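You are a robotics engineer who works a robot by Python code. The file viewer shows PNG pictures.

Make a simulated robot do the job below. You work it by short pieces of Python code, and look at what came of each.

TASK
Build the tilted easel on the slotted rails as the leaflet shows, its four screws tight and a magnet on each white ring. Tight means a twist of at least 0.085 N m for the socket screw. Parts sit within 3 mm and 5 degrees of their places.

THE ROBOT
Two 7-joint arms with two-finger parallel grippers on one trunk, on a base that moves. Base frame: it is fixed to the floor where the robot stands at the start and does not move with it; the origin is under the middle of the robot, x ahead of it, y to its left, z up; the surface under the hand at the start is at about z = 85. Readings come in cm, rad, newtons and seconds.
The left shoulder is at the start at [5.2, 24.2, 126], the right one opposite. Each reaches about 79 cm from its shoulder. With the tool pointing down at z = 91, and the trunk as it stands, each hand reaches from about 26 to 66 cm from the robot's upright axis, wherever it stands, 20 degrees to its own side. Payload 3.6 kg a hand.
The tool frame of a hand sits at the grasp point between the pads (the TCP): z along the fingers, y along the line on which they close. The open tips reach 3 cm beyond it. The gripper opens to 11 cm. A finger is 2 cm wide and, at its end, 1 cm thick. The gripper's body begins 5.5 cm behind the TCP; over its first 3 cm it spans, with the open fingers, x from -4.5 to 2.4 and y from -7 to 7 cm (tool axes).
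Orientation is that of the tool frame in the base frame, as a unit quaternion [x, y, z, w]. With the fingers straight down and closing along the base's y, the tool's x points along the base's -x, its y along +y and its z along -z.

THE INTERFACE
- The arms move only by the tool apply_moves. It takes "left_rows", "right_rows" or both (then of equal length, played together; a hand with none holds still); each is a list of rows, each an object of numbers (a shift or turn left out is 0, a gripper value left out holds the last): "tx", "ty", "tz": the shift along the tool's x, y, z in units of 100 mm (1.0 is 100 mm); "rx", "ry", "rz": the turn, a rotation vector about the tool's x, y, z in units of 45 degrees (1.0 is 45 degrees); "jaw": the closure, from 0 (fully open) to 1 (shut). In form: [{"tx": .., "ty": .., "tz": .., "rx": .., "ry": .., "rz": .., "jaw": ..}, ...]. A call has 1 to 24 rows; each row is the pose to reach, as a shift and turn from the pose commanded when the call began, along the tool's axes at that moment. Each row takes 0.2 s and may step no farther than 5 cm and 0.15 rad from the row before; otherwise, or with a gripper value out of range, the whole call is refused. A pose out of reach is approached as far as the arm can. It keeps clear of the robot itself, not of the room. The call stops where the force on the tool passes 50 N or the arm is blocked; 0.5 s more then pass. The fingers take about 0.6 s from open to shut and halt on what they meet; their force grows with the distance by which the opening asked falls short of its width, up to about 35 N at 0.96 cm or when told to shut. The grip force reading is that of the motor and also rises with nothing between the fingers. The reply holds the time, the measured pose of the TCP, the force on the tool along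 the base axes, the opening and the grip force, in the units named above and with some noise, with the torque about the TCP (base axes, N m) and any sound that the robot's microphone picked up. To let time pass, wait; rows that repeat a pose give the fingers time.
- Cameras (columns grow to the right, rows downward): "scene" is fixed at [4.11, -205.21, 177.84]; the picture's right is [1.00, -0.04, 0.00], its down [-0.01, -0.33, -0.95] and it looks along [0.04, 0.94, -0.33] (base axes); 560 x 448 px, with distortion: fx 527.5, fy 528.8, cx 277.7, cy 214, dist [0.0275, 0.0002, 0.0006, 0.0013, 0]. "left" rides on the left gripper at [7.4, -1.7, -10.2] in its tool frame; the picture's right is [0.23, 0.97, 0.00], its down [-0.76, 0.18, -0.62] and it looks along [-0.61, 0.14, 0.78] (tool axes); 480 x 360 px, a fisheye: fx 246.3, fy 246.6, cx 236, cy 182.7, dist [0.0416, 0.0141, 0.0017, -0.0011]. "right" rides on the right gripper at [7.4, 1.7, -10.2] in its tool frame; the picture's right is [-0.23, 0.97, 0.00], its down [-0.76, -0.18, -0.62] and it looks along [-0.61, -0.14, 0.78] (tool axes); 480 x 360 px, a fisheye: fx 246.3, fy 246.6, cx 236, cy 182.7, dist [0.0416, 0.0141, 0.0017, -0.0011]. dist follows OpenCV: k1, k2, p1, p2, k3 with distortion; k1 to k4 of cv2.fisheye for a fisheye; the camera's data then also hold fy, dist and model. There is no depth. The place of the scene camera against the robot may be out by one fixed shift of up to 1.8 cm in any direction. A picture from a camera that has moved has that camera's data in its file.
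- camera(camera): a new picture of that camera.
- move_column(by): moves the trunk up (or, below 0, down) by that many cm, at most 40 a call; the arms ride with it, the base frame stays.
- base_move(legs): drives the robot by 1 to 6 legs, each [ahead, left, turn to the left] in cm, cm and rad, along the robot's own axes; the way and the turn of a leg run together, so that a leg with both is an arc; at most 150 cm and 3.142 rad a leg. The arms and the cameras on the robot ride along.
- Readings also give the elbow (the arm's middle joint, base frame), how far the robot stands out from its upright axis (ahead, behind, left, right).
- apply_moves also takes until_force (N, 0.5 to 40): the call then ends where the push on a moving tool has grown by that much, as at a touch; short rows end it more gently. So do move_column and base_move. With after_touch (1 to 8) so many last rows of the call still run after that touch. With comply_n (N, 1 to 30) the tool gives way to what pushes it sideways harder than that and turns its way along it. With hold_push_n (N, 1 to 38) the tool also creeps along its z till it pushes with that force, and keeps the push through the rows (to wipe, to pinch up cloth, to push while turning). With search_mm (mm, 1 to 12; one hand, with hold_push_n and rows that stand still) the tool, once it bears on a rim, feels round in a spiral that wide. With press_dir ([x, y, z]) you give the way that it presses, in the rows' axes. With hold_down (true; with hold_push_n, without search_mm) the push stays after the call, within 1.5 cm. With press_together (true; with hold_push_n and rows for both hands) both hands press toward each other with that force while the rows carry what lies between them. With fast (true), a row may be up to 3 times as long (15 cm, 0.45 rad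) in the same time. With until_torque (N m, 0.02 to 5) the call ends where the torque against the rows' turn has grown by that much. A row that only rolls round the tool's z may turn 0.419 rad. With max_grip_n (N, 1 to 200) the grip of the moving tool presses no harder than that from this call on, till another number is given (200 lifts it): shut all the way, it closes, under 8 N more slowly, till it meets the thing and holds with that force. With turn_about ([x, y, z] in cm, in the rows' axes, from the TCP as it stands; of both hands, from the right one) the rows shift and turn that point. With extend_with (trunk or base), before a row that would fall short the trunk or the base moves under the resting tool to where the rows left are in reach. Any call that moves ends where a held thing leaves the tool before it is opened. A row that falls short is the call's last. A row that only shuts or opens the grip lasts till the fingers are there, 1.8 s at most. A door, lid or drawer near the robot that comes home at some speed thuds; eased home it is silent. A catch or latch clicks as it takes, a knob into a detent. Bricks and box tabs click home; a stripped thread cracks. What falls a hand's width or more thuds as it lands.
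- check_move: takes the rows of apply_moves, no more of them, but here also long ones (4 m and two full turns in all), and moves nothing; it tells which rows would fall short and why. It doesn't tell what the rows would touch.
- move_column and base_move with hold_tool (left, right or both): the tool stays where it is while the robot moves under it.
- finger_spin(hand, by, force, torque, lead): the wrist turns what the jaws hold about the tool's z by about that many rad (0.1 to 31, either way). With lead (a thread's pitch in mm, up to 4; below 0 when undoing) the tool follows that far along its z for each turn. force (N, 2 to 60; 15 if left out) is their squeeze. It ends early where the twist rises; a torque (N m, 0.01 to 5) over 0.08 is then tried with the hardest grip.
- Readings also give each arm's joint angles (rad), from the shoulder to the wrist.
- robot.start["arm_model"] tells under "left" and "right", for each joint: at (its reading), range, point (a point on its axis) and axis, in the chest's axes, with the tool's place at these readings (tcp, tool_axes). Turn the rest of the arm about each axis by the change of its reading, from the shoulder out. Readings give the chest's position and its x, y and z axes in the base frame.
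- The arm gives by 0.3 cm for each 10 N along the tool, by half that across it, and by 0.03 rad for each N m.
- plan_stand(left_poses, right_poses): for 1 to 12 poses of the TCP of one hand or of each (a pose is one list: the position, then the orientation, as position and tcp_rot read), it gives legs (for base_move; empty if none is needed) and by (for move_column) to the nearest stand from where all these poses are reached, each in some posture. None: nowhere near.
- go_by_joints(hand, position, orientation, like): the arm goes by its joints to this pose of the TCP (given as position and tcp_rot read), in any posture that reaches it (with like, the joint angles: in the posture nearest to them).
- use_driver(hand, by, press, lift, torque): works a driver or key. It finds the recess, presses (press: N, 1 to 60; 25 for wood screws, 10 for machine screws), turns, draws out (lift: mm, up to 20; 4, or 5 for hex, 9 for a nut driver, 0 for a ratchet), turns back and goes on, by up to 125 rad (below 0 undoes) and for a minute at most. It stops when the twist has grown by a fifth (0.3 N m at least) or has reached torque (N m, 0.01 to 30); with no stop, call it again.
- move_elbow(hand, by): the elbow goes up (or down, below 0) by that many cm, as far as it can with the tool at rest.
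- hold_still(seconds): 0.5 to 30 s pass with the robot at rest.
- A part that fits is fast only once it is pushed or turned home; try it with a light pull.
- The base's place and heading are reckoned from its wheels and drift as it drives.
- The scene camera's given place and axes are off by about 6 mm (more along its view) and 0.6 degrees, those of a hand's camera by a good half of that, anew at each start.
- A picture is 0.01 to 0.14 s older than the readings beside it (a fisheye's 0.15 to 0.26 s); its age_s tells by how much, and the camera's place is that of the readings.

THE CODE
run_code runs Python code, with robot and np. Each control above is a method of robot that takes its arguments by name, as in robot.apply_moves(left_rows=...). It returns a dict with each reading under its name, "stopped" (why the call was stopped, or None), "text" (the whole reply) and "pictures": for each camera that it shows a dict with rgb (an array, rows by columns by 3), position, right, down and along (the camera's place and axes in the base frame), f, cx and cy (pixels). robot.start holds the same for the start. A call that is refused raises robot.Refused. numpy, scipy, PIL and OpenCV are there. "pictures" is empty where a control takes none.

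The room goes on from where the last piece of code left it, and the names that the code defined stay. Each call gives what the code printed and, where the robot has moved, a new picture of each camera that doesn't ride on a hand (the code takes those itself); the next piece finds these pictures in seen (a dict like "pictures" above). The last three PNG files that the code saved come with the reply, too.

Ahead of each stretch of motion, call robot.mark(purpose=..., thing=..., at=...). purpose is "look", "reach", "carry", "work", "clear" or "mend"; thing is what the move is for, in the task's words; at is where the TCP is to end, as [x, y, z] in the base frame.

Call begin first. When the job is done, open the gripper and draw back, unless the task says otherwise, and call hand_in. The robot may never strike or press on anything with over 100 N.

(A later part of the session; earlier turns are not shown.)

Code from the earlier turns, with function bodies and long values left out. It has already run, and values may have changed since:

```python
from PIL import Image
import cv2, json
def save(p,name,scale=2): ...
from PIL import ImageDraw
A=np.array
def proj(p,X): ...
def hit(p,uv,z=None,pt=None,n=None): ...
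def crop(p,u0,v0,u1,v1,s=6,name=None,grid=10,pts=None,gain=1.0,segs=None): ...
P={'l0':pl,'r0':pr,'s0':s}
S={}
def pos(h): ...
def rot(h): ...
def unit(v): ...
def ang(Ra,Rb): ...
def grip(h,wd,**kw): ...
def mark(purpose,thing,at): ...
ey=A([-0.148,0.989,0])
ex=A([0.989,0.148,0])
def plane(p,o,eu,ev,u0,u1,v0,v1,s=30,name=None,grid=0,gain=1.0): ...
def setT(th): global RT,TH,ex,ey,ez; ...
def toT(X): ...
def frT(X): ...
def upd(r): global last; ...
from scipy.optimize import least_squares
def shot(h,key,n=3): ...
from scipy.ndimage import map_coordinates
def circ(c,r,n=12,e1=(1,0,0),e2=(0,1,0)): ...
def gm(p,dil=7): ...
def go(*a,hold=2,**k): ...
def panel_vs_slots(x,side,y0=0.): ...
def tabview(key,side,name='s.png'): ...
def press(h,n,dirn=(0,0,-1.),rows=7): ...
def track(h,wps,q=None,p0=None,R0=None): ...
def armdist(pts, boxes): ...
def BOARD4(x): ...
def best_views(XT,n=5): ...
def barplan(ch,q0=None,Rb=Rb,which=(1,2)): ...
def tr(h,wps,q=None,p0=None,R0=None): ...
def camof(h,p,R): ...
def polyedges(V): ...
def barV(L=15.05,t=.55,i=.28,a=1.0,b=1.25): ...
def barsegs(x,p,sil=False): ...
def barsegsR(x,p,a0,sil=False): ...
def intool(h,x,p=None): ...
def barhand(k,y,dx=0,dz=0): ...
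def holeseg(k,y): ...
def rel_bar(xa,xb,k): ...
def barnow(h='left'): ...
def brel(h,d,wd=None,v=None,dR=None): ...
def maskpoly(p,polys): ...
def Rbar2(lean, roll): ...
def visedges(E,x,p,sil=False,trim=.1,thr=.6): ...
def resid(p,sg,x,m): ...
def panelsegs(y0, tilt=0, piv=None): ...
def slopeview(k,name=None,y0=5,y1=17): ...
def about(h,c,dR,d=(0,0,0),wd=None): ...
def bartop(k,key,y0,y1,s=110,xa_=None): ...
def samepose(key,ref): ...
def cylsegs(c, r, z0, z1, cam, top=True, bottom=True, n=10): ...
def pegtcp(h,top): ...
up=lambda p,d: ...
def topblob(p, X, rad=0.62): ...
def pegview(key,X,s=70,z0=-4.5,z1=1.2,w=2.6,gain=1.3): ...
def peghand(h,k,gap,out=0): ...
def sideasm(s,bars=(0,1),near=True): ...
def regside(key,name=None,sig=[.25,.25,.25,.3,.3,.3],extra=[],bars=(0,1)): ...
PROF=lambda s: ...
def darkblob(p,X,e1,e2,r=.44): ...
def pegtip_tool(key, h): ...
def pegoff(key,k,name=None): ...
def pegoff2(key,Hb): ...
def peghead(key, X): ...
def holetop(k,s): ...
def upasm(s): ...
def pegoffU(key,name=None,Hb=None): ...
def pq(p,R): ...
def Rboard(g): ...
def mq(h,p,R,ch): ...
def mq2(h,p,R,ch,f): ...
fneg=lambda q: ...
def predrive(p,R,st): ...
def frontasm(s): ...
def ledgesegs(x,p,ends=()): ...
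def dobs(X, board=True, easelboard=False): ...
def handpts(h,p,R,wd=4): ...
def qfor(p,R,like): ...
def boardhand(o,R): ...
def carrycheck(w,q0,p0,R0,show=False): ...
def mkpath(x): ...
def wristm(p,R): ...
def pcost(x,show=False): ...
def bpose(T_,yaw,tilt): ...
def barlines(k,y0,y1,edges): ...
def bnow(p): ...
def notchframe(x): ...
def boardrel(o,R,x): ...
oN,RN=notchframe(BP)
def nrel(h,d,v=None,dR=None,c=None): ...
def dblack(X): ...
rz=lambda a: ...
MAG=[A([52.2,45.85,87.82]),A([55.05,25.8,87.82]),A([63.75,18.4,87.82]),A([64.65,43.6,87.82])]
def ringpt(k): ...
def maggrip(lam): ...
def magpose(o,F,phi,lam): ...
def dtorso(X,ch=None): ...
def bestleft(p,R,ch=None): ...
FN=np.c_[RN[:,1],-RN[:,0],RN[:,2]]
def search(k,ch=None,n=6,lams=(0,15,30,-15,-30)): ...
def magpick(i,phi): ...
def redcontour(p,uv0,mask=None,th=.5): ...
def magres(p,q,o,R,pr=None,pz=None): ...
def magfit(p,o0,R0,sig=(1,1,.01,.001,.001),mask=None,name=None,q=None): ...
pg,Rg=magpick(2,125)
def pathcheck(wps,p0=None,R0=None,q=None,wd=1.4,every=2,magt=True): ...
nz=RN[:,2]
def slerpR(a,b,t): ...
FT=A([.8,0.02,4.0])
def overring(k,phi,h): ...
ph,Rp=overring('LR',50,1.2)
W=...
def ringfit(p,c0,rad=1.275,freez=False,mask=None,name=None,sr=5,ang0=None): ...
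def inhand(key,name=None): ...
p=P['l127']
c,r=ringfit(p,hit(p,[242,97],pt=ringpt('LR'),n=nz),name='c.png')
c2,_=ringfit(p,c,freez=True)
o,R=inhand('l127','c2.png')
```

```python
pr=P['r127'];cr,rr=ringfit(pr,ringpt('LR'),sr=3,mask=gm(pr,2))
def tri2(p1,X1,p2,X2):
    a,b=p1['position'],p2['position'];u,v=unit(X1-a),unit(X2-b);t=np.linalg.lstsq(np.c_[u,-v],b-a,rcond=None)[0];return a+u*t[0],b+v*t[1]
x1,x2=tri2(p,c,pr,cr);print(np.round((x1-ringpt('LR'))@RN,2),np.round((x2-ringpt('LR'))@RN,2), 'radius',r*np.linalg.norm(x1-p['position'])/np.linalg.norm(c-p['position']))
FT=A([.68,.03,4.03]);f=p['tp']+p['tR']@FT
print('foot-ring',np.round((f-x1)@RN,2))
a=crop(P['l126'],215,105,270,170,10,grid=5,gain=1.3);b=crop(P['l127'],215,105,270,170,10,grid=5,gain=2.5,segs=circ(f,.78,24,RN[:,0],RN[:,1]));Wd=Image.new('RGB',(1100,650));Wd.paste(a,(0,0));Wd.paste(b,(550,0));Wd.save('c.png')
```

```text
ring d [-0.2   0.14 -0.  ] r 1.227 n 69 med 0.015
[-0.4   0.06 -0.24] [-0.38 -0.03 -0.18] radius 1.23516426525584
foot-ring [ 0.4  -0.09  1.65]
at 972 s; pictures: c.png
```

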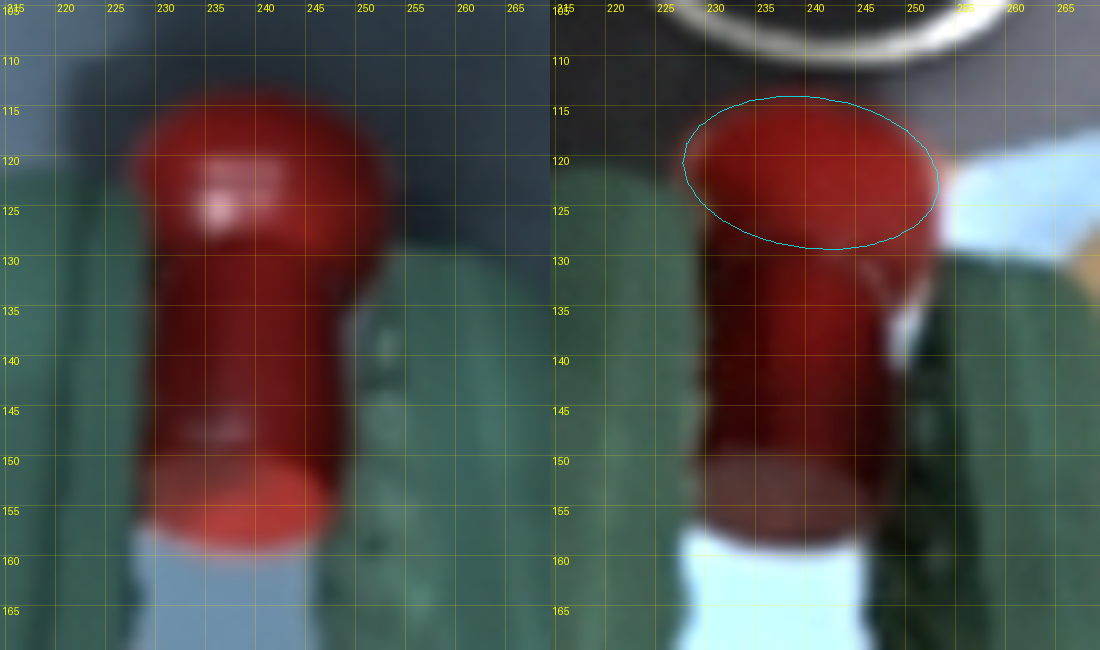

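```python
go(left=[nrel('left',[-.35,.05,-1.15])],v=.8,hold=3,until_force=4)
def ringmeas(key,k,c0=None,rad=1.24,name='c.png'):
    p=P[key];c0=ringpt(k)+RN@RD if c0 is None else c0;f=p['tp']+p['tR']@FT
    im=p['rgb'].astype(float);m=(gm(p,2)>0)|(cv2.dilate(((im[...,0]>1.5*im[...,1]+8)&(im[...,0]>1.5*im[...,2]+8)).astype(np.uint8),np.ones((3,3),np.uint8))>0)
    c,r=ringfit(p,c0,rad=rad,freez=True,mask=m.astype(np.uint8),sr=4)
    print('ring vs model',np.round((c-ringpt(k))@RN,2),'foot-ring',np.round((f-c)@RN,2),'foot seen on face',np.round((hit(p,proj(p,f),pt=c,n=nz)-c)@RN,2))
    crop(p,205,80,275,170,10,name,grid=0,gain=2,segs=circ(f,.78,24,RN[:,0],RN[:,1])+circ(c,rad*np.cos(np.pi/24),24,RN[:,0],RN[:,1]));return c,f
RD=A([-.35,.05,-.25])
shot('left','l128');c,f=ringmeas('l128','LR')
```

```text
t=973.3 stop=None
 l T[ 41.16 -23.2   99.62] z=[ 0.378 -0.387 -0.841] y=[ 0.533 -0.652  0.539] F=[ 0.1  0.5 -0.1] M=[-0.04 -0.01 -0.02] w=1.25 g=19.1 q=[ 0.9  -0.09 -1.26  1.73  1.01 -1.91 -0.26] 
  err left [-0.06 -0.1  -0.09] 0.1 deg
ring d [ 0.07 -0.11  0.06] r 1.240 n 54 med 0.008
ring vs model [-0.28 -0.06 -0.19] foot-ring [ 0.04 -0.04  0.42] foot seen on face [ 0.53 -0.35  0.  ]
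at 973 s; pictures: scene, c.png
```

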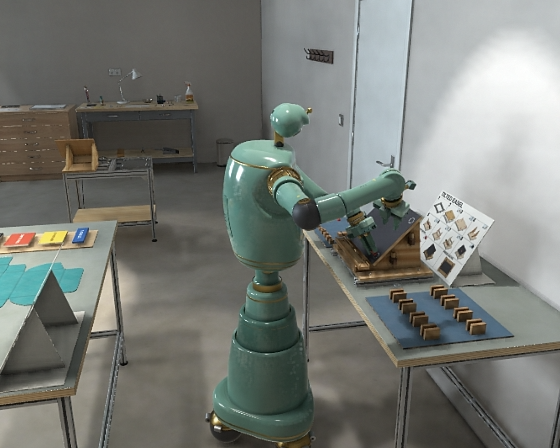

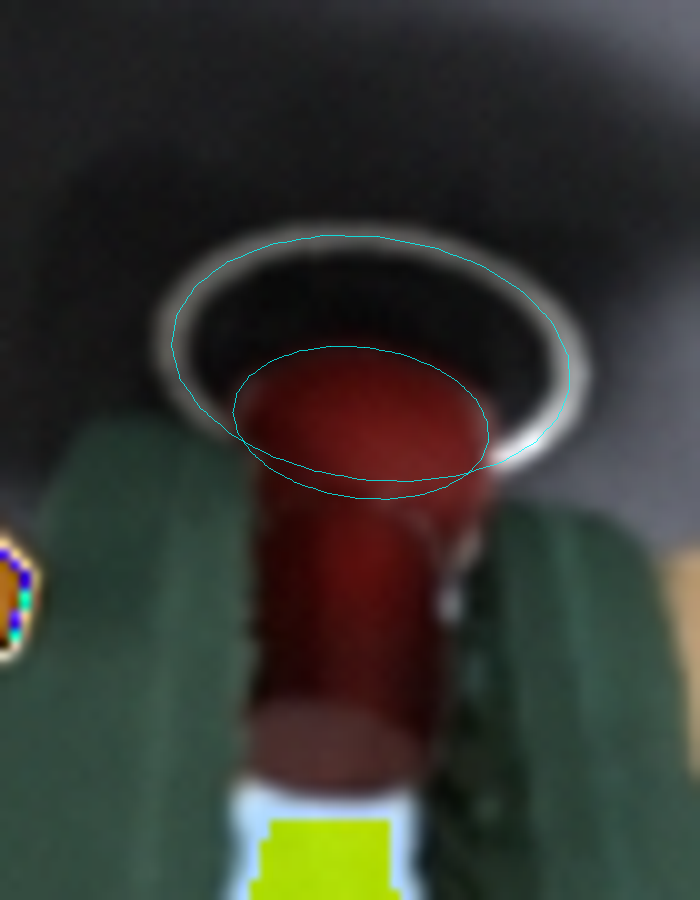

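```python
go(left=[nrel('left',[-.02,.03,-.75])],v=.2,hold=2,until_force=4,ease=False)
shot('left','l129');c,f=ringmeas('l129','LR',c)
print(np.round(A(S['left_wrist_force'])@RN,1))
```

```text
t=974.7 stop=stopped in row 4 (left hand): the force on the tool changed by as much as was asked; the commanded pose now lies on the row's line, as far along as the tool got
 l T[ 41.7  -23.23  99.28] z=[ 0.379 -0.387 -0.841] y=[ 0.533 -0.651  0.54 ] F=[-1.1  0.8  1.8] M=[-0.01 -0.04 -0.03] w=1.25 g=18.7 q=[ 0.9  -0.09 -1.26  1.71  1.   -1.88 -0.28] stopped in row 4 (left hand): the force on the tool changed by as much as was asked; the commanded pose now lies on the row's line, as far along as the tool got
  err left [-0.01 -0.05  0.17] 0.1 deg
ring d [ 0.27  0.06 -0.12] r 1.240 n 38 med 0.007
ring vs model [-0.01 -0.   -0.31] foot-ring [-0.2   0.05 -0.08] foot seen on face [-0.3   0.11 -0.  ]
[-0.8  0.5  2. ]
at 975 s; pictures: scene, c.png
```

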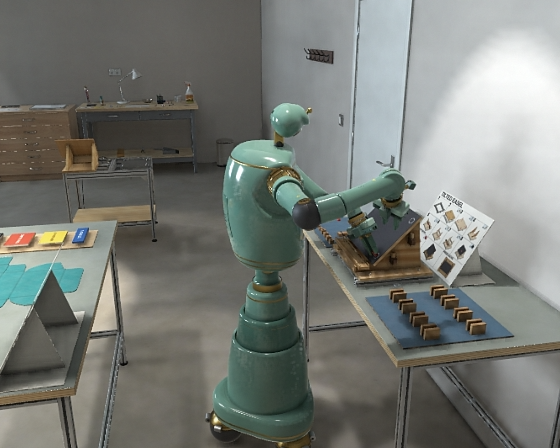

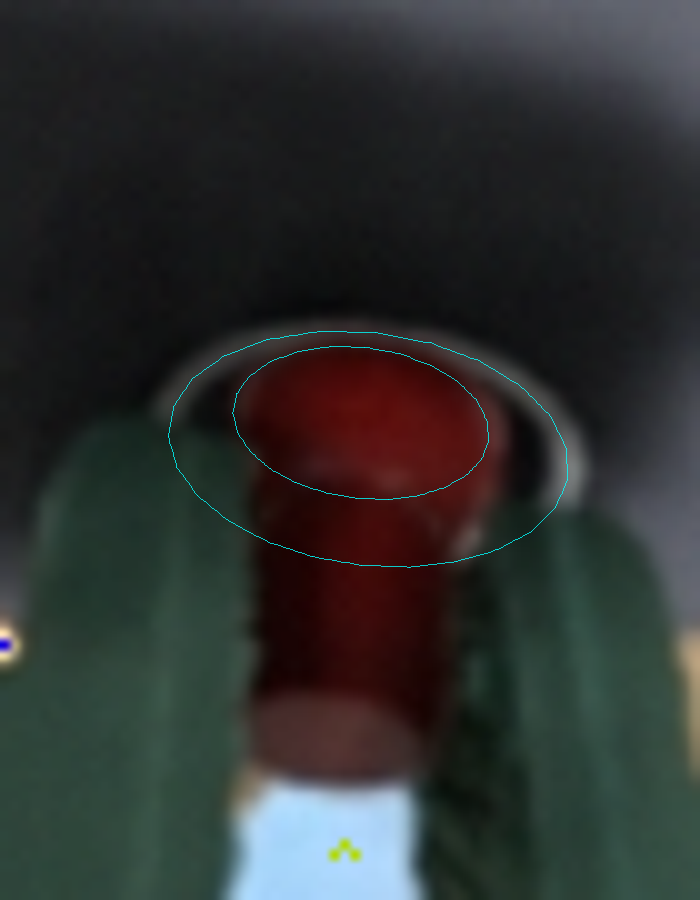

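```python
p=shot('left','l129b',n=8);pr=shot('right','r129',n=6)
a=crop(p,215,100,275,170,12,grid=5,gain=3.0);b=crop(pr,170,48,200,83,24,grid=5,gain=1.6);Wd=Image.new('RGB',(1440,840));Wd.paste(a,(0,0));Wd.paste(b,(720,0));Wd.save('c.png')
plane(p,c,RN[:,0],RN[:,1],-2.5,2.5,-2.5,2.5,160,'c2.png',grid=.5,gain=3.0)
```

```text
at 975 s; pictures: c.png, c2.png
```

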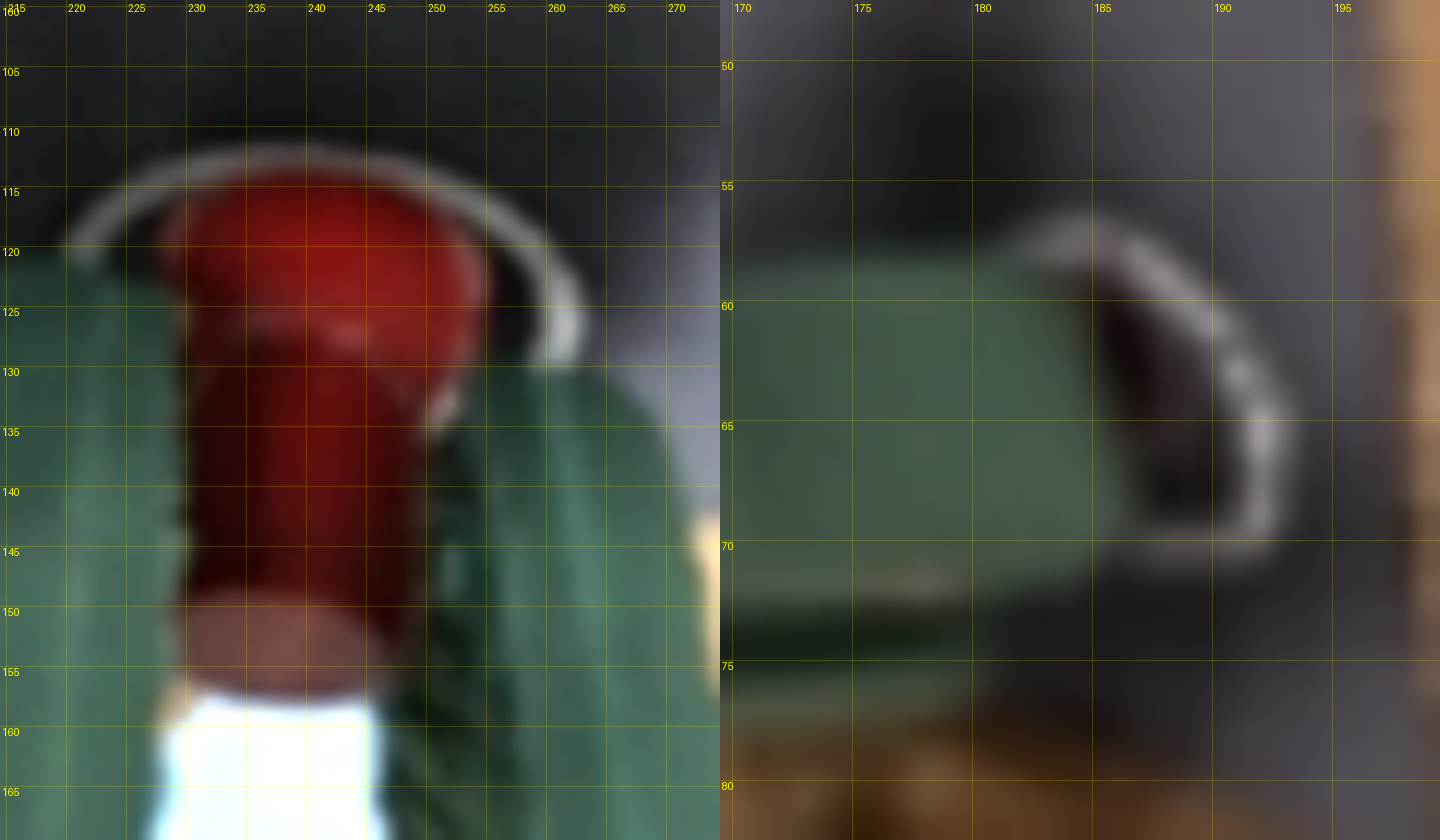

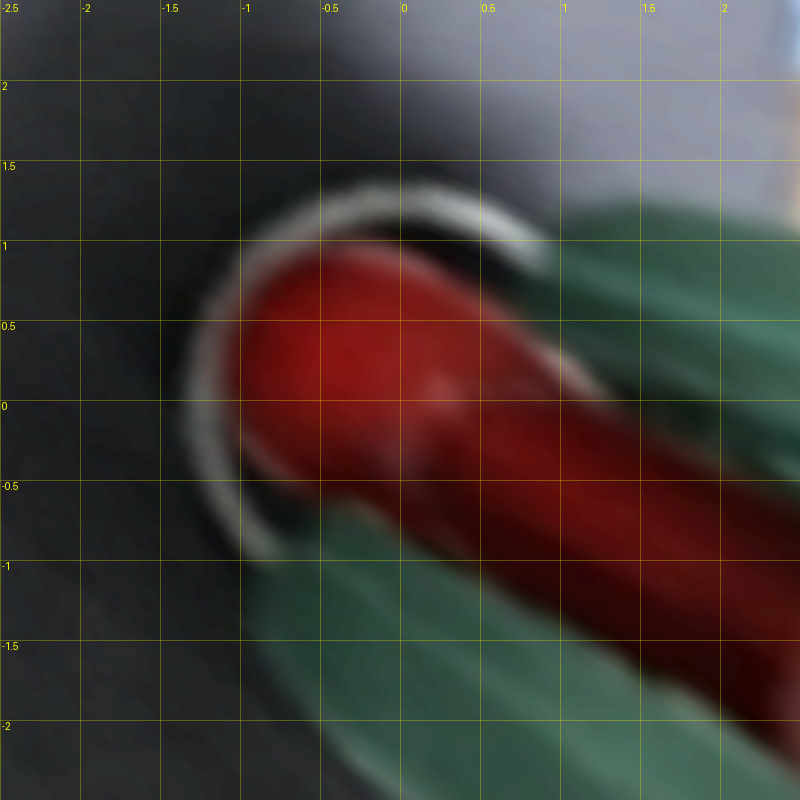

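```python
mark('work','magnet',pos('left')+RN@A([.33,-.2,0]))
go(left=[nrel('left',[.33,-.2,0.02])],v=.2,hold=3,until_force=8,ease=False)
p=shot('left','l130',n=6);c,f=ringmeas('l130','LR',c,name=None)
plane(p,c,RN[:,0],RN[:,1],-2.5,2.5,-2.5,2.5,160,'c2.png',grid=.5,gain=3.0)
print(np.round(A(S['left_mean force'])@RN,1))
```

```text
t=975.9 stop=None
 l T[ 41.53 -23.43  99.2 ] z=[ 0.38  -0.387 -0.841] y=[ 0.533 -0.651  0.54 ] F=[-0.1 -0.4 -0.6] M=[-0.01  0.02  0.02] w=1.25 g=18.5 q=[ 0.9  -0.1  -1.26  1.71  1.   -1.88 -0.28] 
  err left [-0.01  0.13  0.05] 0.0 deg
ring d [-0.18  0.12  0.18] r 1.240 n 46 med 0.006
ring vs model [-0.19  0.12 -0.14] foot-ring [ 0.18 -0.24 -0.2 ] foot seen on face [-0.05 -0.09  0.  ]
[-0.2 -0.1  0.7]
at 976 s; pictures: scene, c2.png
```

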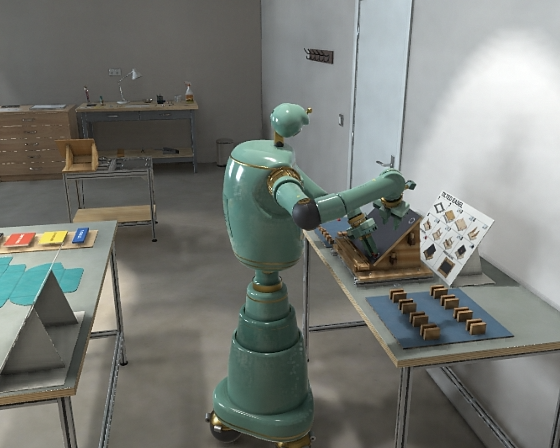

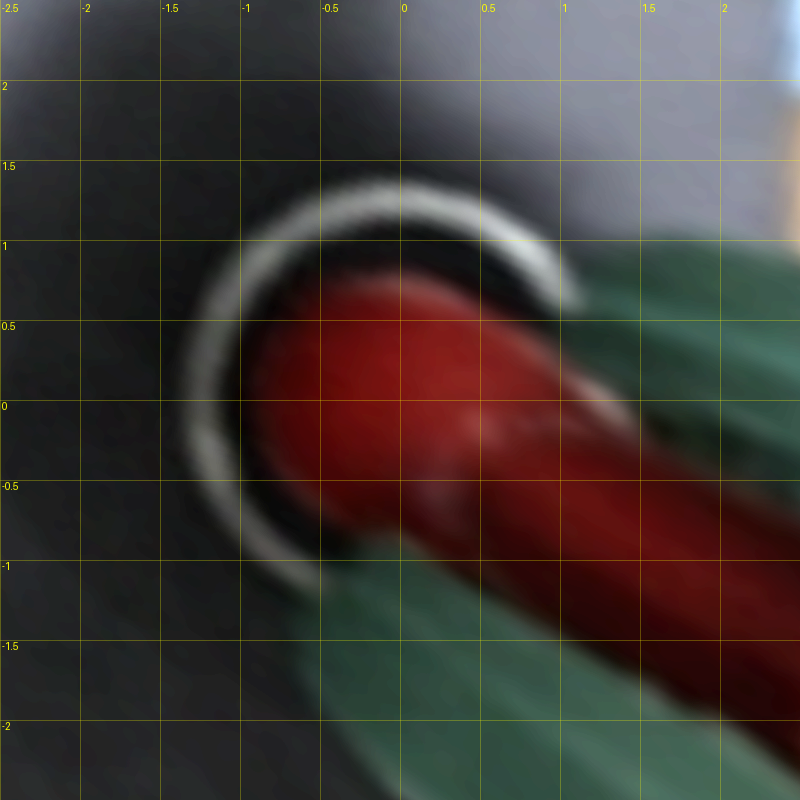

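```python
mark('clear','magnet',pos('left')+nz*4)
grip('left',2.9)
p=shot('left','l131',n=6);c,f=ringmeas('l131','LR',c,name=None)
plane(p,c,RN[:,0],RN[:,1],-2.5,2.5,-2.5,2.5,160,'c2.png',grid=.5,gain=3.0)
crop(p,190,90,290,180,9,'c.png',grid=0,gain=2.5)
```

```text
t=976.5 stop=None
 l T[ 41.58 -23.46  99.16] z=[ 0.379 -0.386 -0.841] y=[ 0.533 -0.651  0.54 ] F=[-0.1 -0.3  0.3] M=[ 0.01 -0.   -0.02] w=2.96 g=0.0 q=[ 0.9  -0.1  -1.26  1.7   1.   -1.88 -0.28] 
ring d [ 0.1  -0.05 -0.08] r 1.240 n 56 med 0.010
ring vs model [-0.09  0.07 -0.22] foot-ring [ 0.1  -0.19 -0.17] foot seen on face [-0.1  -0.06  0.  ]
at 977 s; pictures: scene, c2.png, c.png
```

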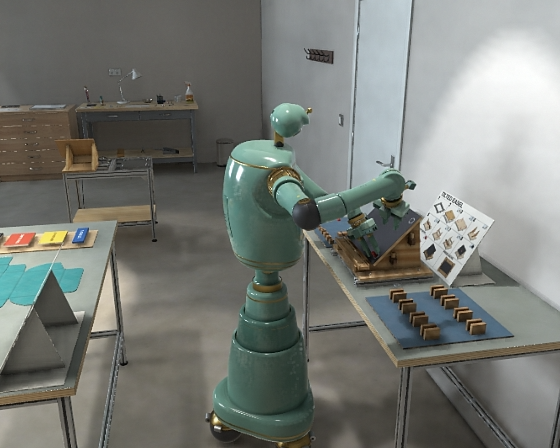

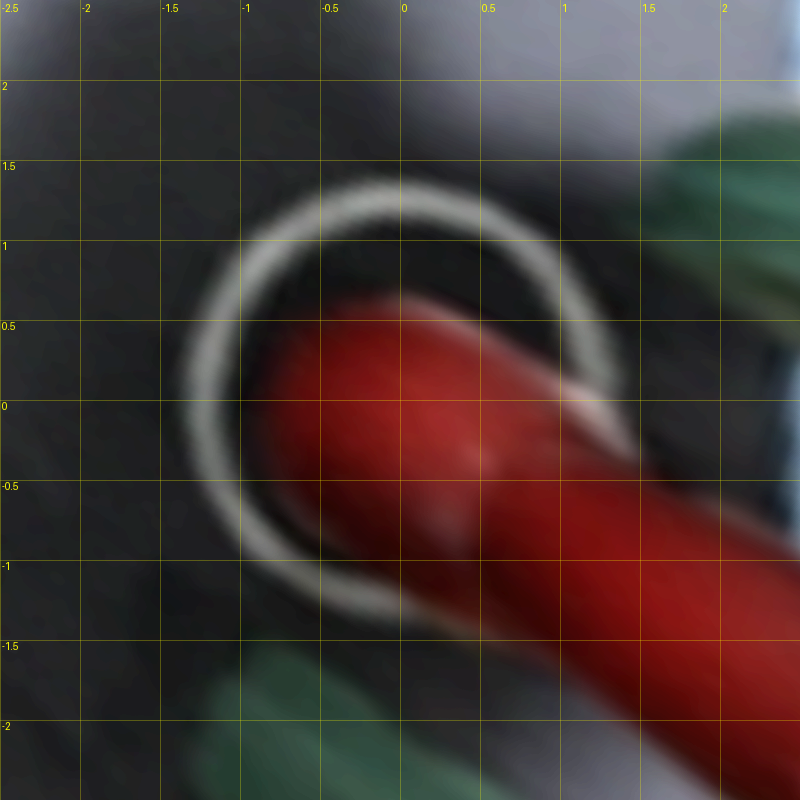

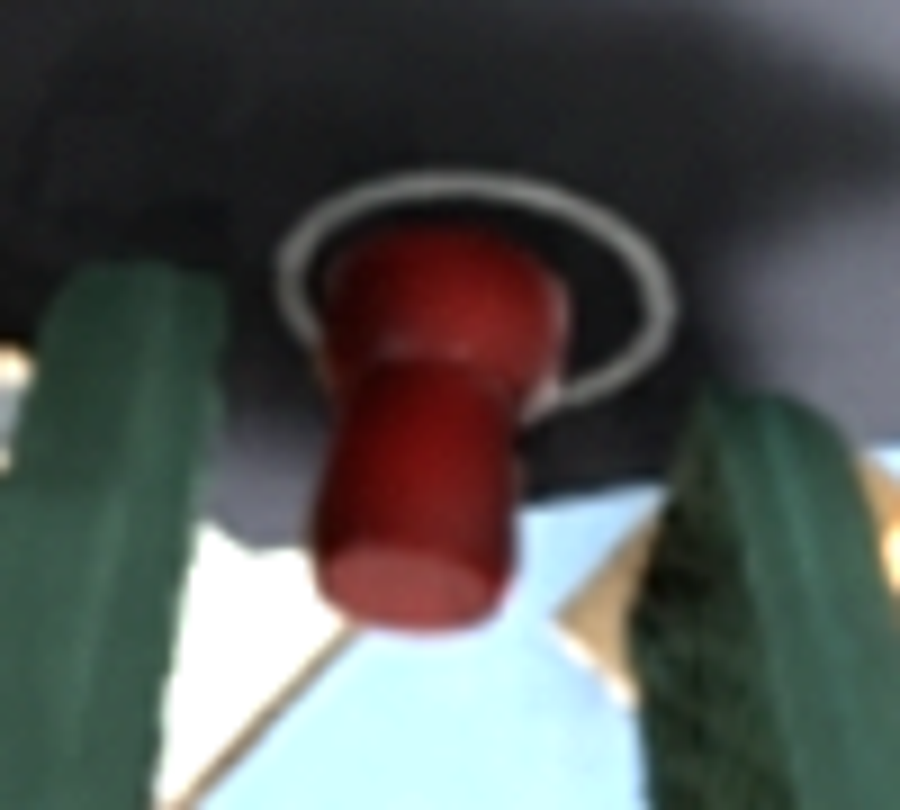

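```python
def bright(p,g):
    q=dict(p);q['rgb']=np.clip(p['rgb'].astype(float)*g,0,255).astype(np.uint8);return q
def onboard(key,k,c0,g=2.5,name='c.png',sh=(0,0)):
    p=P[key];c,f=ringmeas(key,k,c0,name=None);pb=bright(p,g)
    o,R,q=magfit(pb,c+RN@A([sh[0],sh[1],0]),RN,sig=(.5,.5,.002,.001,.001),mask=gm(p,1),name=name);print('magnet-ring',np.round((o-c)@RN,2));return c,o
c,o=onboard('l131','LR',c)
upd(robot.hold_still(seconds=2));shot('left','l132',n=6);c,o=onboard('l132','LR',c,name='c2.png')
```

```text
ring d [-0.  0.  0.] r 1.240 n 56 med 0.010
ring vs model [-0.09  0.07 -0.22] foot-ring [ 0.1  -0.19 -0.17] foot seen on face [-0.1  -0.06 -0.  ]
mag d [-0.05 -0.2  -0.   -0.   -0.  ] n 143 med 0.026 mean -0.025
magnet-ring [-0.05 -0.2  -0.  ]
ring d [-0.01 -0.01 -0.01] r 1.240 n 56 med 0.008
ring vs model [-0.1   0.06 -0.23] foot-ring [ 0.11 -0.19 -0.16] foot seen on face [-0.07 -0.07 -0.  ]
mag d [-0.07 -0.19 -0.   -0.   -0.  ] n 142 med 0.024 mean -0.020
magnet-ring [-0.07 -0.19 -0.  ]
at 979 s; pictures: scene, c.png, c2.png
```

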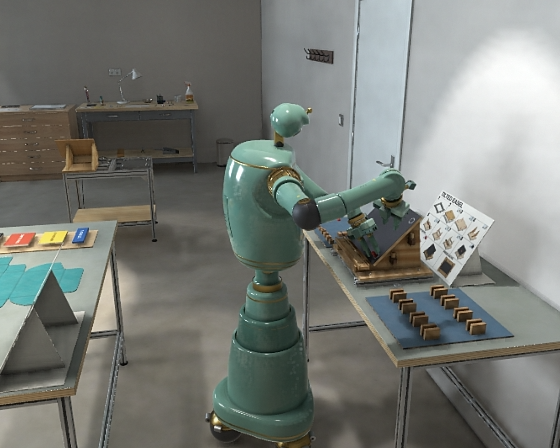

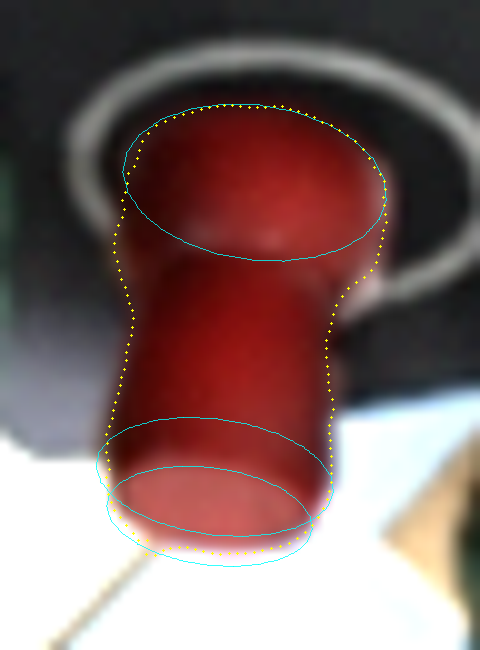

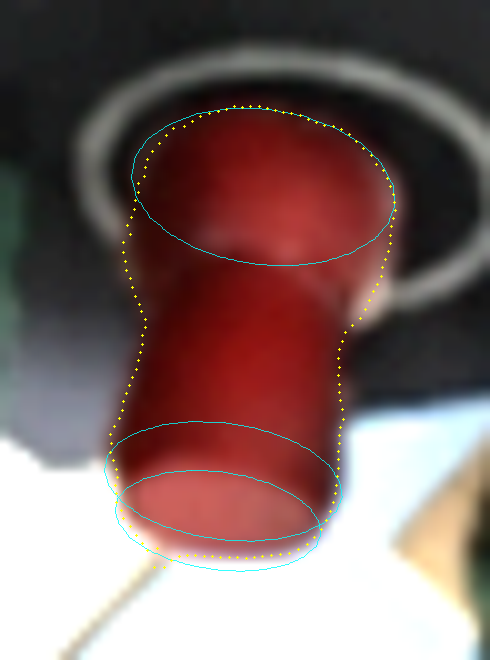

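```python
mark('mend','magnet',pos('left')+RN@A([0,.2,0]))
grip('left',0,max_grip_n=15)
go(left=[nrel('left',[0,.22,-.06])],v=.2,hold=3,until_force=8,ease=False)
p=shot('left','l133',n=6);c,f=ringmeas('l133','LR',c,name=None)
plane(p,c,RN[:,0],RN[:,1],-2.5,2.5,-2.5,2.5,160,'c2.png',grid=.5,gain=3.0)
print(np.round(A(S['left_mean force'])@RN,1))
```

```text
t=980.5 stop=None
 l T[ 41.55 -23.44  99.24] z=[ 0.378 -0.386 -0.841] y=[ 0.533 -0.652  0.539] F=[-0.8 -0.9  2. ] M=[ 0.01 -0.   -0.04] w=1.28 g=12.1 q=[ 0.9  -0.1  -1.26  1.71  1.   -1.88 -0.28] 
t=981.7 stop=None
 l T[ 41.5  -23.39  99.22] z=[ 0.378 -0.389 -0.84 ] y=[ 0.531 -0.652  0.541] F=[-2.3 -0.9  1.1] M=[0.01 0.04 0.01] w=1.28 g=11.9 q=[ 0.9  -0.1  -1.26  1.7   1.   -1.88 -0.29] 
  err left [-0.24  0.06 -0.13] 0.2 deg
ring d [-0.08 -0.09  0.1 ] r 1.240 n 44 med 0.004
ring vs model [-0.18 -0.04 -0.13] foot-ring [ 0.14 -0.1  -0.16] foot seen on face [-0.05  0.02  0.  ]
[-0.  -0.3  1.5]
at 982 s; pictures: scene, c2.png
```

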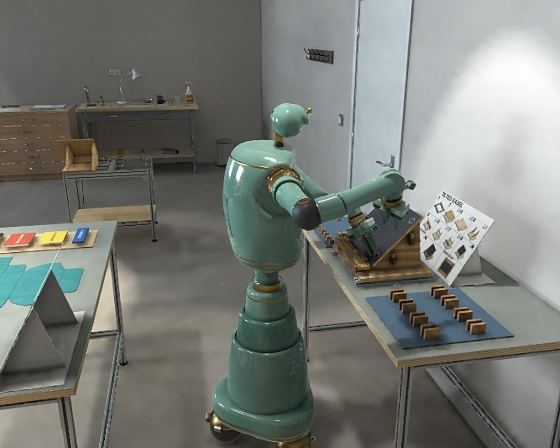

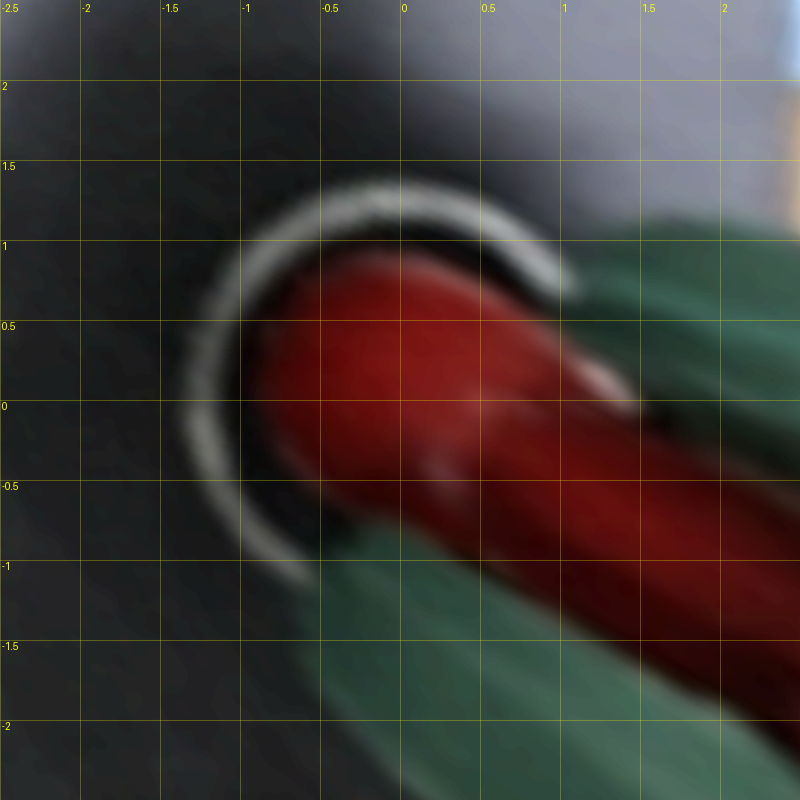

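```python
mark('clear','magnet',pos('left')+nz*4)
grip('left',2.9)
shot('left','l134',n=6);c,o=onboard('l134','LR',c)
plane(P['l134'],c,RN[:,0],RN[:,1],-2.5,2.5,-2.5,2.5,160,'c2.png',grid=.5,gain=3.0)
```

```text
t=982.3 stop=None
 l T[ 41.53 -23.46  99.28] z=[ 0.378 -0.386 -0.841] y=[ 0.533 -0.652  0.539] F=[-0.3  0.9  0.4] M=[0.01 0.03 0.  ] w=2.95 g=0.1 q=[ 0.9  -0.1  -1.26  1.7   1.   -1.88 -0.29] 
ring d [0.11 0.01 0.03] r 1.240 n 55 med 0.012
ring vs model [-0.07 -0.03 -0.1 ] foot-ring [ 0.08 -0.05 -0.17] foot seen on face [-0.11  0.08 -0.  ]
mag d [-0.02  0.01 -0.   -0.   -0.  ] n 143 med 0.029 mean -0.014
magnet-ring [-0.02  0.01 -0.  ]
at 982 s; pictures: scene, c.png, c2.png
```

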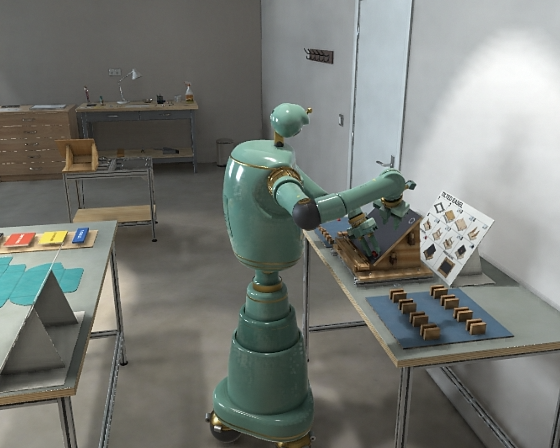

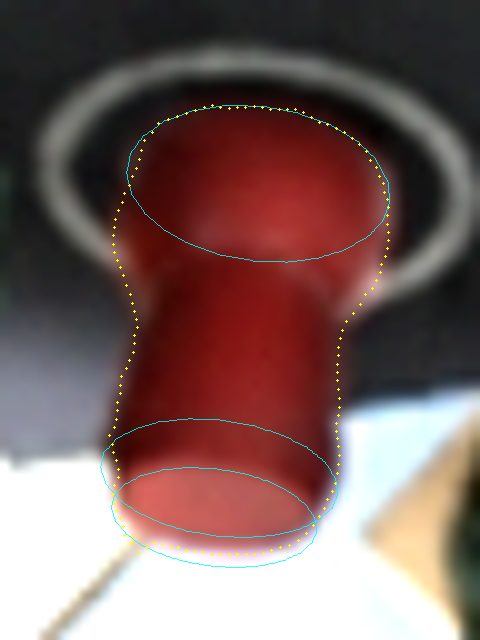

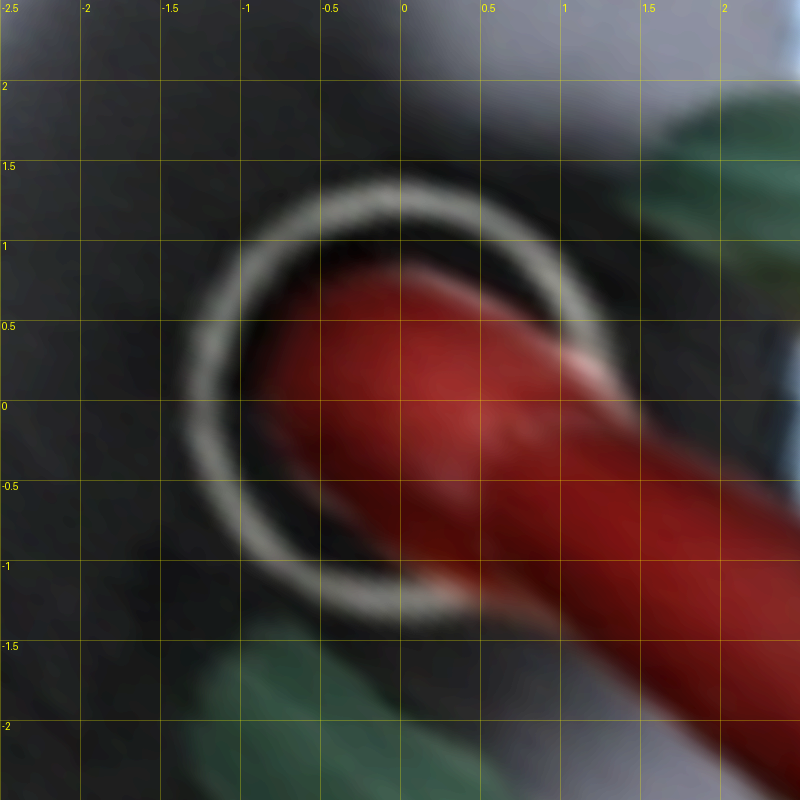

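```python
RD=A([-.1,0,-.25])
p1,R1=pos('left'),rot('left')
for i,ph_ in[(3,150),(3,165),(0,105),(0,120),(1,60),(1,75),(1,90)]:
    a,b=magpick(i,ph_);print(i,ph_,bestleft(a,b))
for k,ph_ in[('UR',70),('UR',80),('UR',90),('LL',-30),('LL',-15),('LL',0),('LL',30),('UL',0),('UL',15),('UL',30),('UL',50)]:
    a,b=magpose(ringpt(k),FN,ph_,-30);X=handpts('left',a,b,2.9);print(k,ph_,bestleft(a,b),dobs(X,board=False),'%.1f'%dtorso(X))
pg,Rg=magpick(3,160)
W=[(p1+nz*3.5,R1,None,2),(frT([43,-12,109]),slerpR(R1,Rg,.2),None),(frT([47,6,112]),slerpR(R1,Rg,.5),None),(pg+[0,0,9]-ey*6-ex*2,slerpR(R1,Rg,.92),None),(pg+[0,0,3.5],Rg,None,2.5)]
print(np.degrees(ang(R1,Rg)));qq=pathcheck(W,every=3,wd=2.9,magt=False)
```

```text
3 150 (np.float64(0.49229880284787286), array([ 0.658,  0.581,  0.291,  0.892,  1.208, -1.609, -0.529]))
3 165 (np.float64(0.6748146816364601), array([ 0.561,  0.534,  0.313,  1.075,  1.07 , -1.545, -0.219]))
0 105 (np.float64(0.508350674771615), array([ 0.542,  0.657,  0.505,  0.908,  1.612, -2.3  , -1.02 ]))
0 120 (np.float64(0.7081622652965723), array([ 0.357,  0.678,  0.477,  1.108,  1.666, -2.084, -0.811]))
1 60 (np.float64(0.6267910334322563), array([ 0.757,  0.653, -0.444,  1.027,  2.037, -2.212, -1.176]))
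1 75 (np.float64(0.7735986866678027), array([ 0.635,  0.697, -0.351,  1.174,  1.98 , -2.057, -0.999]))
1 90 (np.float64(0.9217797920513998), array([ 0.506,  0.725, -0.259,  1.322,  1.89 , -1.896, -0.813]))
UR 70 (np.float64(0.43096011776599014), array([ 1.655,  0.03 , -1.575,  1.497,  1.333, -1.265, -0.049])) (np.float64(2.137396199583594), 'panel-1') 16.5
UR 80 (np.float64(0.44971630786998645), array([ 1.632,  0.048, -1.589,  1.562,  1.187, -1.255,  0.198])) (np.float64(2.1373961995835913), 'panel-1') 15.5
UR 90 (np.float64(0.45575345618930824), array([ 1.608,  0.054, -1.605,  1.611,  1.048, -1.277,  0.452])) (np.float64(2.150567345736626), 'panel-1') 14.7
LL -30 (np.float64(0.41522643234990264), array([ 1.497,  0.345, -1.755,  2.098,  1.898, -2.234, -0.895])) (np.float64(1.859534881789787), 'ledge') 6.9
LL -15 (np.float64(0.36325030536681124), array([ 1.193,  0.441, -1.426,  2.15 ,  1.88 , -2.463, -0.72 ])) (np.float64(2.1373961995836117), 'panel1') 8.1
LL 0 (np.float64(0.30498834996333857), array([ 1.017,  0.498, -1.233,  2.208,  1.764, -2.424, -0.662])) (np.float64(2.137396199583599), 'panel1') 9.0
LL 30 (np.float64(0.18379104541458657), array([ 0.388,  0.277, -0.585,  2.329,  1.479, -2.592, -0.702])) (np.float64(1.859534881789787), 'ledge') 9.9
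UL 0 (np.float64(0.7680076606059774), array([ 1.665,  0.495, -1.432,  1.745,  2.023, -2.024, -1.144])) (np.float64(2.1373961995835966), 'panel1') 21.6
UL 15 (np.float64(0.7060948326221008), array([ 1.513,  0.552, -1.245,  1.807,  1.945, -2.013, -0.978])) (np.float64(2.1373961995836064), 'panel1') 22.2
UL 30 (np.float64(0.6319209118059104), array([ 1.209,  0.503, -0.866,  1.881,  1.858, -2.206, -0.761])) (np.float64(2.1373961995835966), 'panel1') 21.5
UL 50 (np.float64(0.5220159465910963), array([ 0.924,  0.377, -0.526,  1.991,  1.703, -2.315, -0.571])) (np.float64(2.137396199583614), 'panel1') 20.0
116.79565120596935
0 [ 40.1 -23.4 100.7] e0.0 m0.29 [ 0.9 -0.1 -1.3  1.8  1.  -2.  -0.2] ledge 2.8 blk 2.5 tors 5.8 | arm blk 15.8 tors 11.1
3 [ 40.9 -18.1 105.1] e0.0 m0.38 [ 0.9 -0.  -1.1  2.   1.2 -2.2  0.1] torso 3.4 blk 5.0 tors 4.2 | arm blk 16.6 tors 10.9
6 [ 43.3 -10.7 109.2] e0.0 m0.34 [ 0.9  0.1 -0.9  2.2  1.5 -2.5  0.4] torso 4.4 blk 6.0 tors 4.9 | arm blk 18.6 tors 11.8
9 [ 45.2  -2.1 110.6] e0.0 m0.19 [ 0.9  0.4 -0.8  2.3  1.7 -2.5  0.7] panel1 6.9 blk 5.5 tors 7.2 | arm blk 23.0 tors 13.9
12 [ 47.2   6.4 111.8] e0.0 m0.12 [ 0.8  0.6 -0.6  2.4  1.8 -2.4  0.8] panel1 8.1 blk 5.6 tors 11.5 | arm blk 27.2 tors 17.7
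15 [ 50.6  13.9 108.7] e0.0 m0.21 [ 0.6  0.6 -0.3  2.3  1.6 -2.3  0.5] bar1 10.6 blk 7.5 tors 18.0 | arm blk 26.5 tors 23.5
18 [ 54.   21.4 105.5] e0.0 m0.38 [ 0.4  0.6 -0.   2.1  1.5 -2.1  0.3] bar1 15.2 blk 14.4 tors 25.1 | arm blk 28.0 tors 25.2
21 [ 57.5  28.9 102.3] e0.0 m0.62 [ 0.4  0.6  0.1  1.9  1.5 -2.   0.2] table 13.2 blk 20.2 tors 32.2 | arm blk 31.7 tors 25.0
24 [60.9 36.5 99.1] e0.0 m0.94 [ 0.4  0.6  0.2  1.6  1.4 -1.9  0. ] table 10.3 blk 27.4 tors 38.7 | arm blk 36.8 tors 25.5
27 [63.  42.2 94.6] e0.0 m1.01 [ 0.5  0.6  0.2  1.2  1.3 -1.7 -0.1] table 5.9 blk 33.6 tors 43.6 | arm blk 37.2 tors 26.1
28 [63.6 44.  92.9] e0.0 m1.02 [ 0.6  0.6  0.2  1.1  1.2 -1.6 -0.2] table 4.3 blk 35.6 tors 45.2 | arm blk 37.1 tors 26.5
at 982 s; pictures: none, as the robot has not moved
```

```python
W=[(p1+nz*3.5,R1,None,2),(frT([44,-12,109]),slerpR(R1,Rg,.2),None),(frT([48.5,6,112]),slerpR(R1,Rg,.5),None),(pg+[0,0,9]-ey*6-ex*2,slerpR(R1,Rg,.92),None),(pg+[0,0,3.2],Rg,None,2.5)]
mark('reach','magnet',pg)
go(left=W,v=4.3,hold=3)
p=shot('left','l135');save(p,'c2.png')
o,R,q=magfit(p,frT([MAG[3][0],MAG[3][1],85.55]),RT,name='c.png');print(toT(o))
pr=shot('right','r135',n=5);crop(pr,150,30,220,100,12,'c3.png',grid=0,gain=1.3)
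```

```text
t=988.2 stop=None
 l T[63.52 44.2  92.68] z=[ 0.472 -0.172 -0.865] y=[ 0.343  0.939 -0.   ] F=[ 0.7 -0.  -0.4] M=[ 0.03  0.02 -0.01] w=2.95 g=0.0 q=[ 0.56  0.65  0.2   1.12  1.26 -1.6  -0.19] 
  err left [-0.1   0.23  0.03] 0.2 deg
mag d [-0.07  0.01 -0.   -0.   -0.  ] n 122 med 0.024 mean -0.009
[64.582 43.611 85.547]
at 988 s; pictures: scene, c2.png, c.png, c3.png
```

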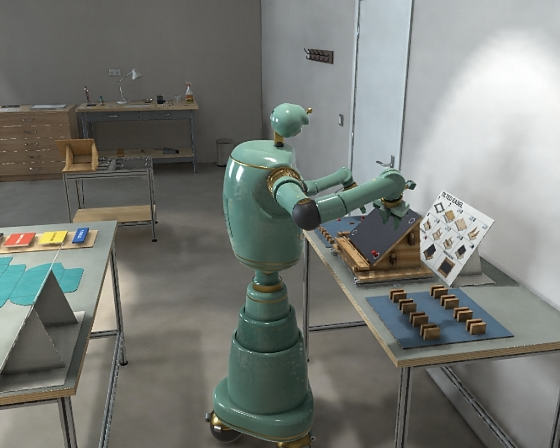

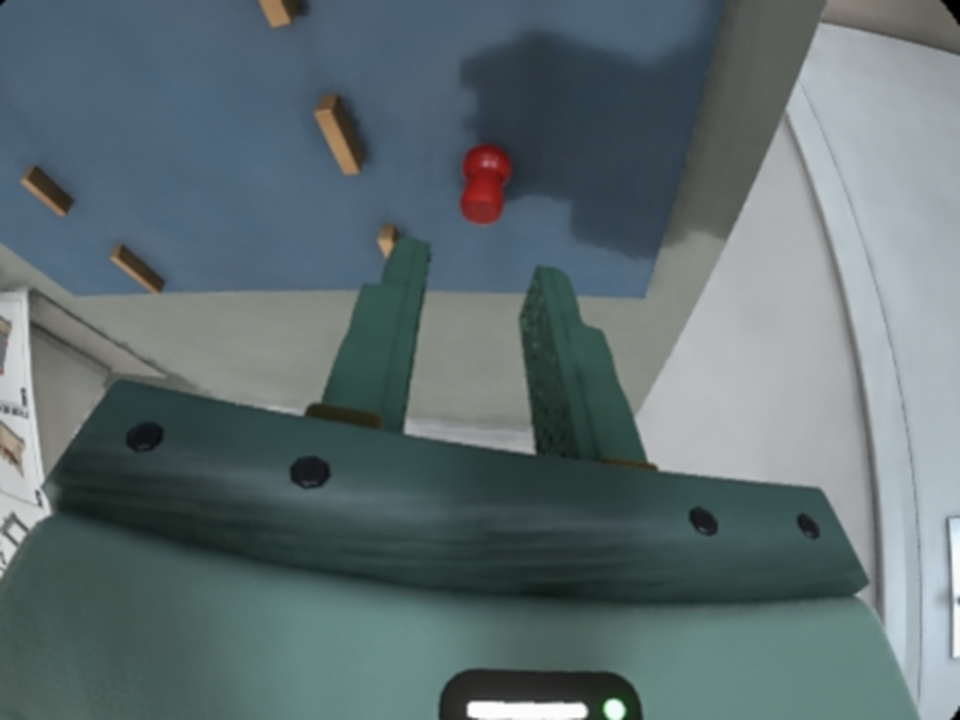

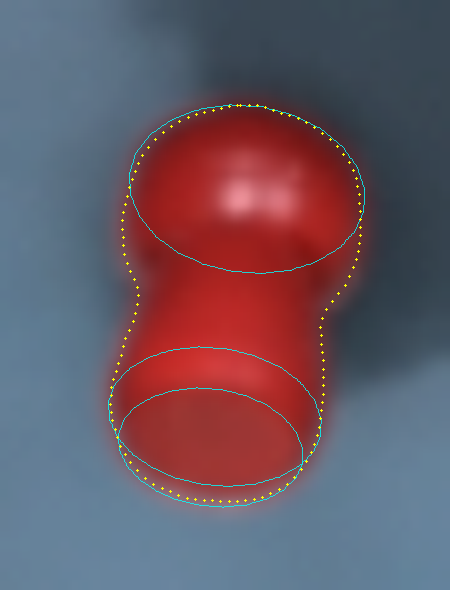

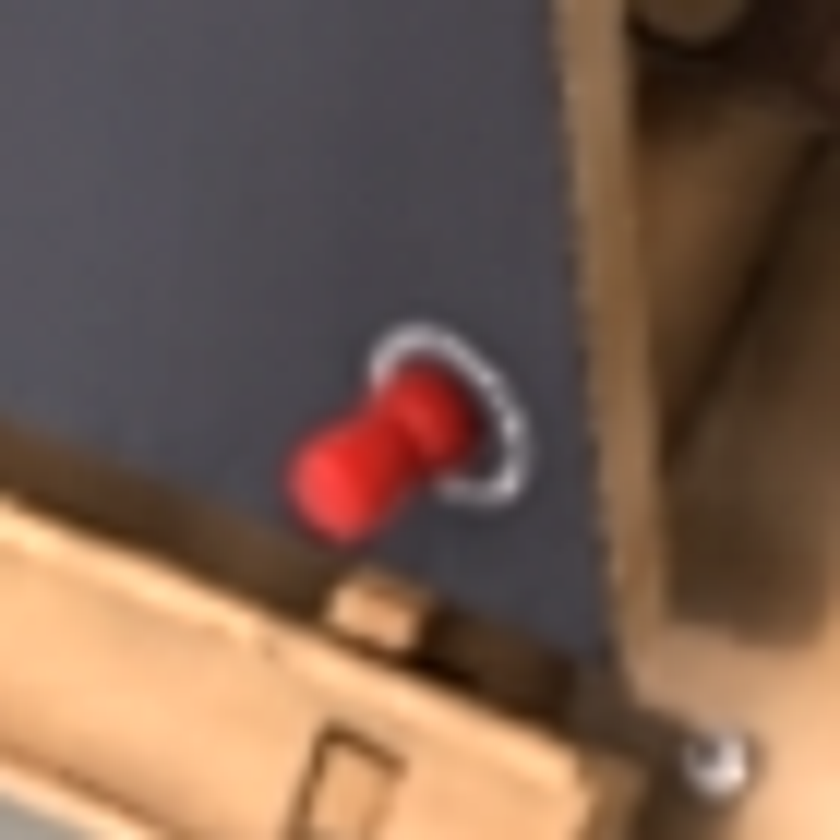

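```python
def pickmag(i,phi,key):
    global FT
    pg,Rg=magpick(i,phi);go(left=[(pg,Rg,None)],v=1.6,hold=3,until_force=6)
    p=shot('left',key);o,R,q=magfit(p,frT([MAG[i][0],MAG[i][1],85.55]),RT,mask=gm(p,2))
    k=rot('left').T@(o+[0,0,2.05]-pos('left'));print('knob in tool',np.round(k,2))
    if abs(k[1])>.25 or abs(k[0])>.45 or not 1.85<k[2]<2.45: print('not centred');return False
    grip('left',0,max_grip_n=20)
    p=shot('left',key+'g');o,R,q=magfit(p,o,RT,sig=(.5,.5,.01,2,2),mask=gm(p,2))
    FT=rot('left').T@(o-pos('left'));print('foot in tool',np.round(FT,2),np.round(rot('left').T@R[:,2],3))
    crop(p,190,90,290,180,8,'c.png',grid=5,gain=1.3,segs=circ(o,.78,24,ex,ey));return True
cr,rr=ringfit(pr,ringpt('LR')+RN@RD,rad=1.25,freez=False,sr=2.5,mask=cv2.dilate((pr['rgb'][...,0]>1.5*pr['rgb'][...,1].astype(float)).astype(np.uint8),np.ones((3,3),np.uint8)))
om,_,_=magfit(pr,cr,RN,sig=(.5,.5,.002,.001,.001),name='c2.png')
MAG[3]=toT(o);pickmag(3,160,'l136')
```

```text
ring d [ 0.01 -0.06 -0.  ] r 1.226 n 43 med 0.013
mag d [-0.27 -0.1  -0.   -0.    0.  ] n 53 med 0.056 mean -0.038
t=990.3 stop=None
 l T[63.44 44.16 89.41] z=[ 0.465 -0.169 -0.869] y=[ 0.341  0.94  -0.001] F=[-0.2  0.6 -0.2] M=[ 0.02 -0.02  0.02] w=2.95 g=0.1 q=[ 0.56  0.63  0.18  1.03  1.22 -1.51 -0.27] 
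  err left [-0.11  0.17 -0.04] 0.3 deg
mag d [-0.02  0.14 -0.01 -0.   -0.  ] n 144 med 0.016 mean -0.007
knob in tool [-0.14  0.01  2.17]
t=991.5 stop=None
 l T[63.49 44.04 89.54] z=[ 0.462 -0.17  -0.87 ] y=[ 0.342  0.94  -0.002] F=[-0.7 -0.9  0. ] M=[-0.01 -0.01 -0.01] w=1.23 g=17.7 q=[ 0.56  0.63  0.18  1.04  1.22 -1.51 -0.27] 
mag d [ 0.31 -0.08  0.    0.25  0.27] n 129 med 0.020 mean 0.002
foot in tool [0.72 0.14 4.18] [-0.498 -0.004 -0.867]
at 992 s; pictures: scene, c2.png, c.png
```

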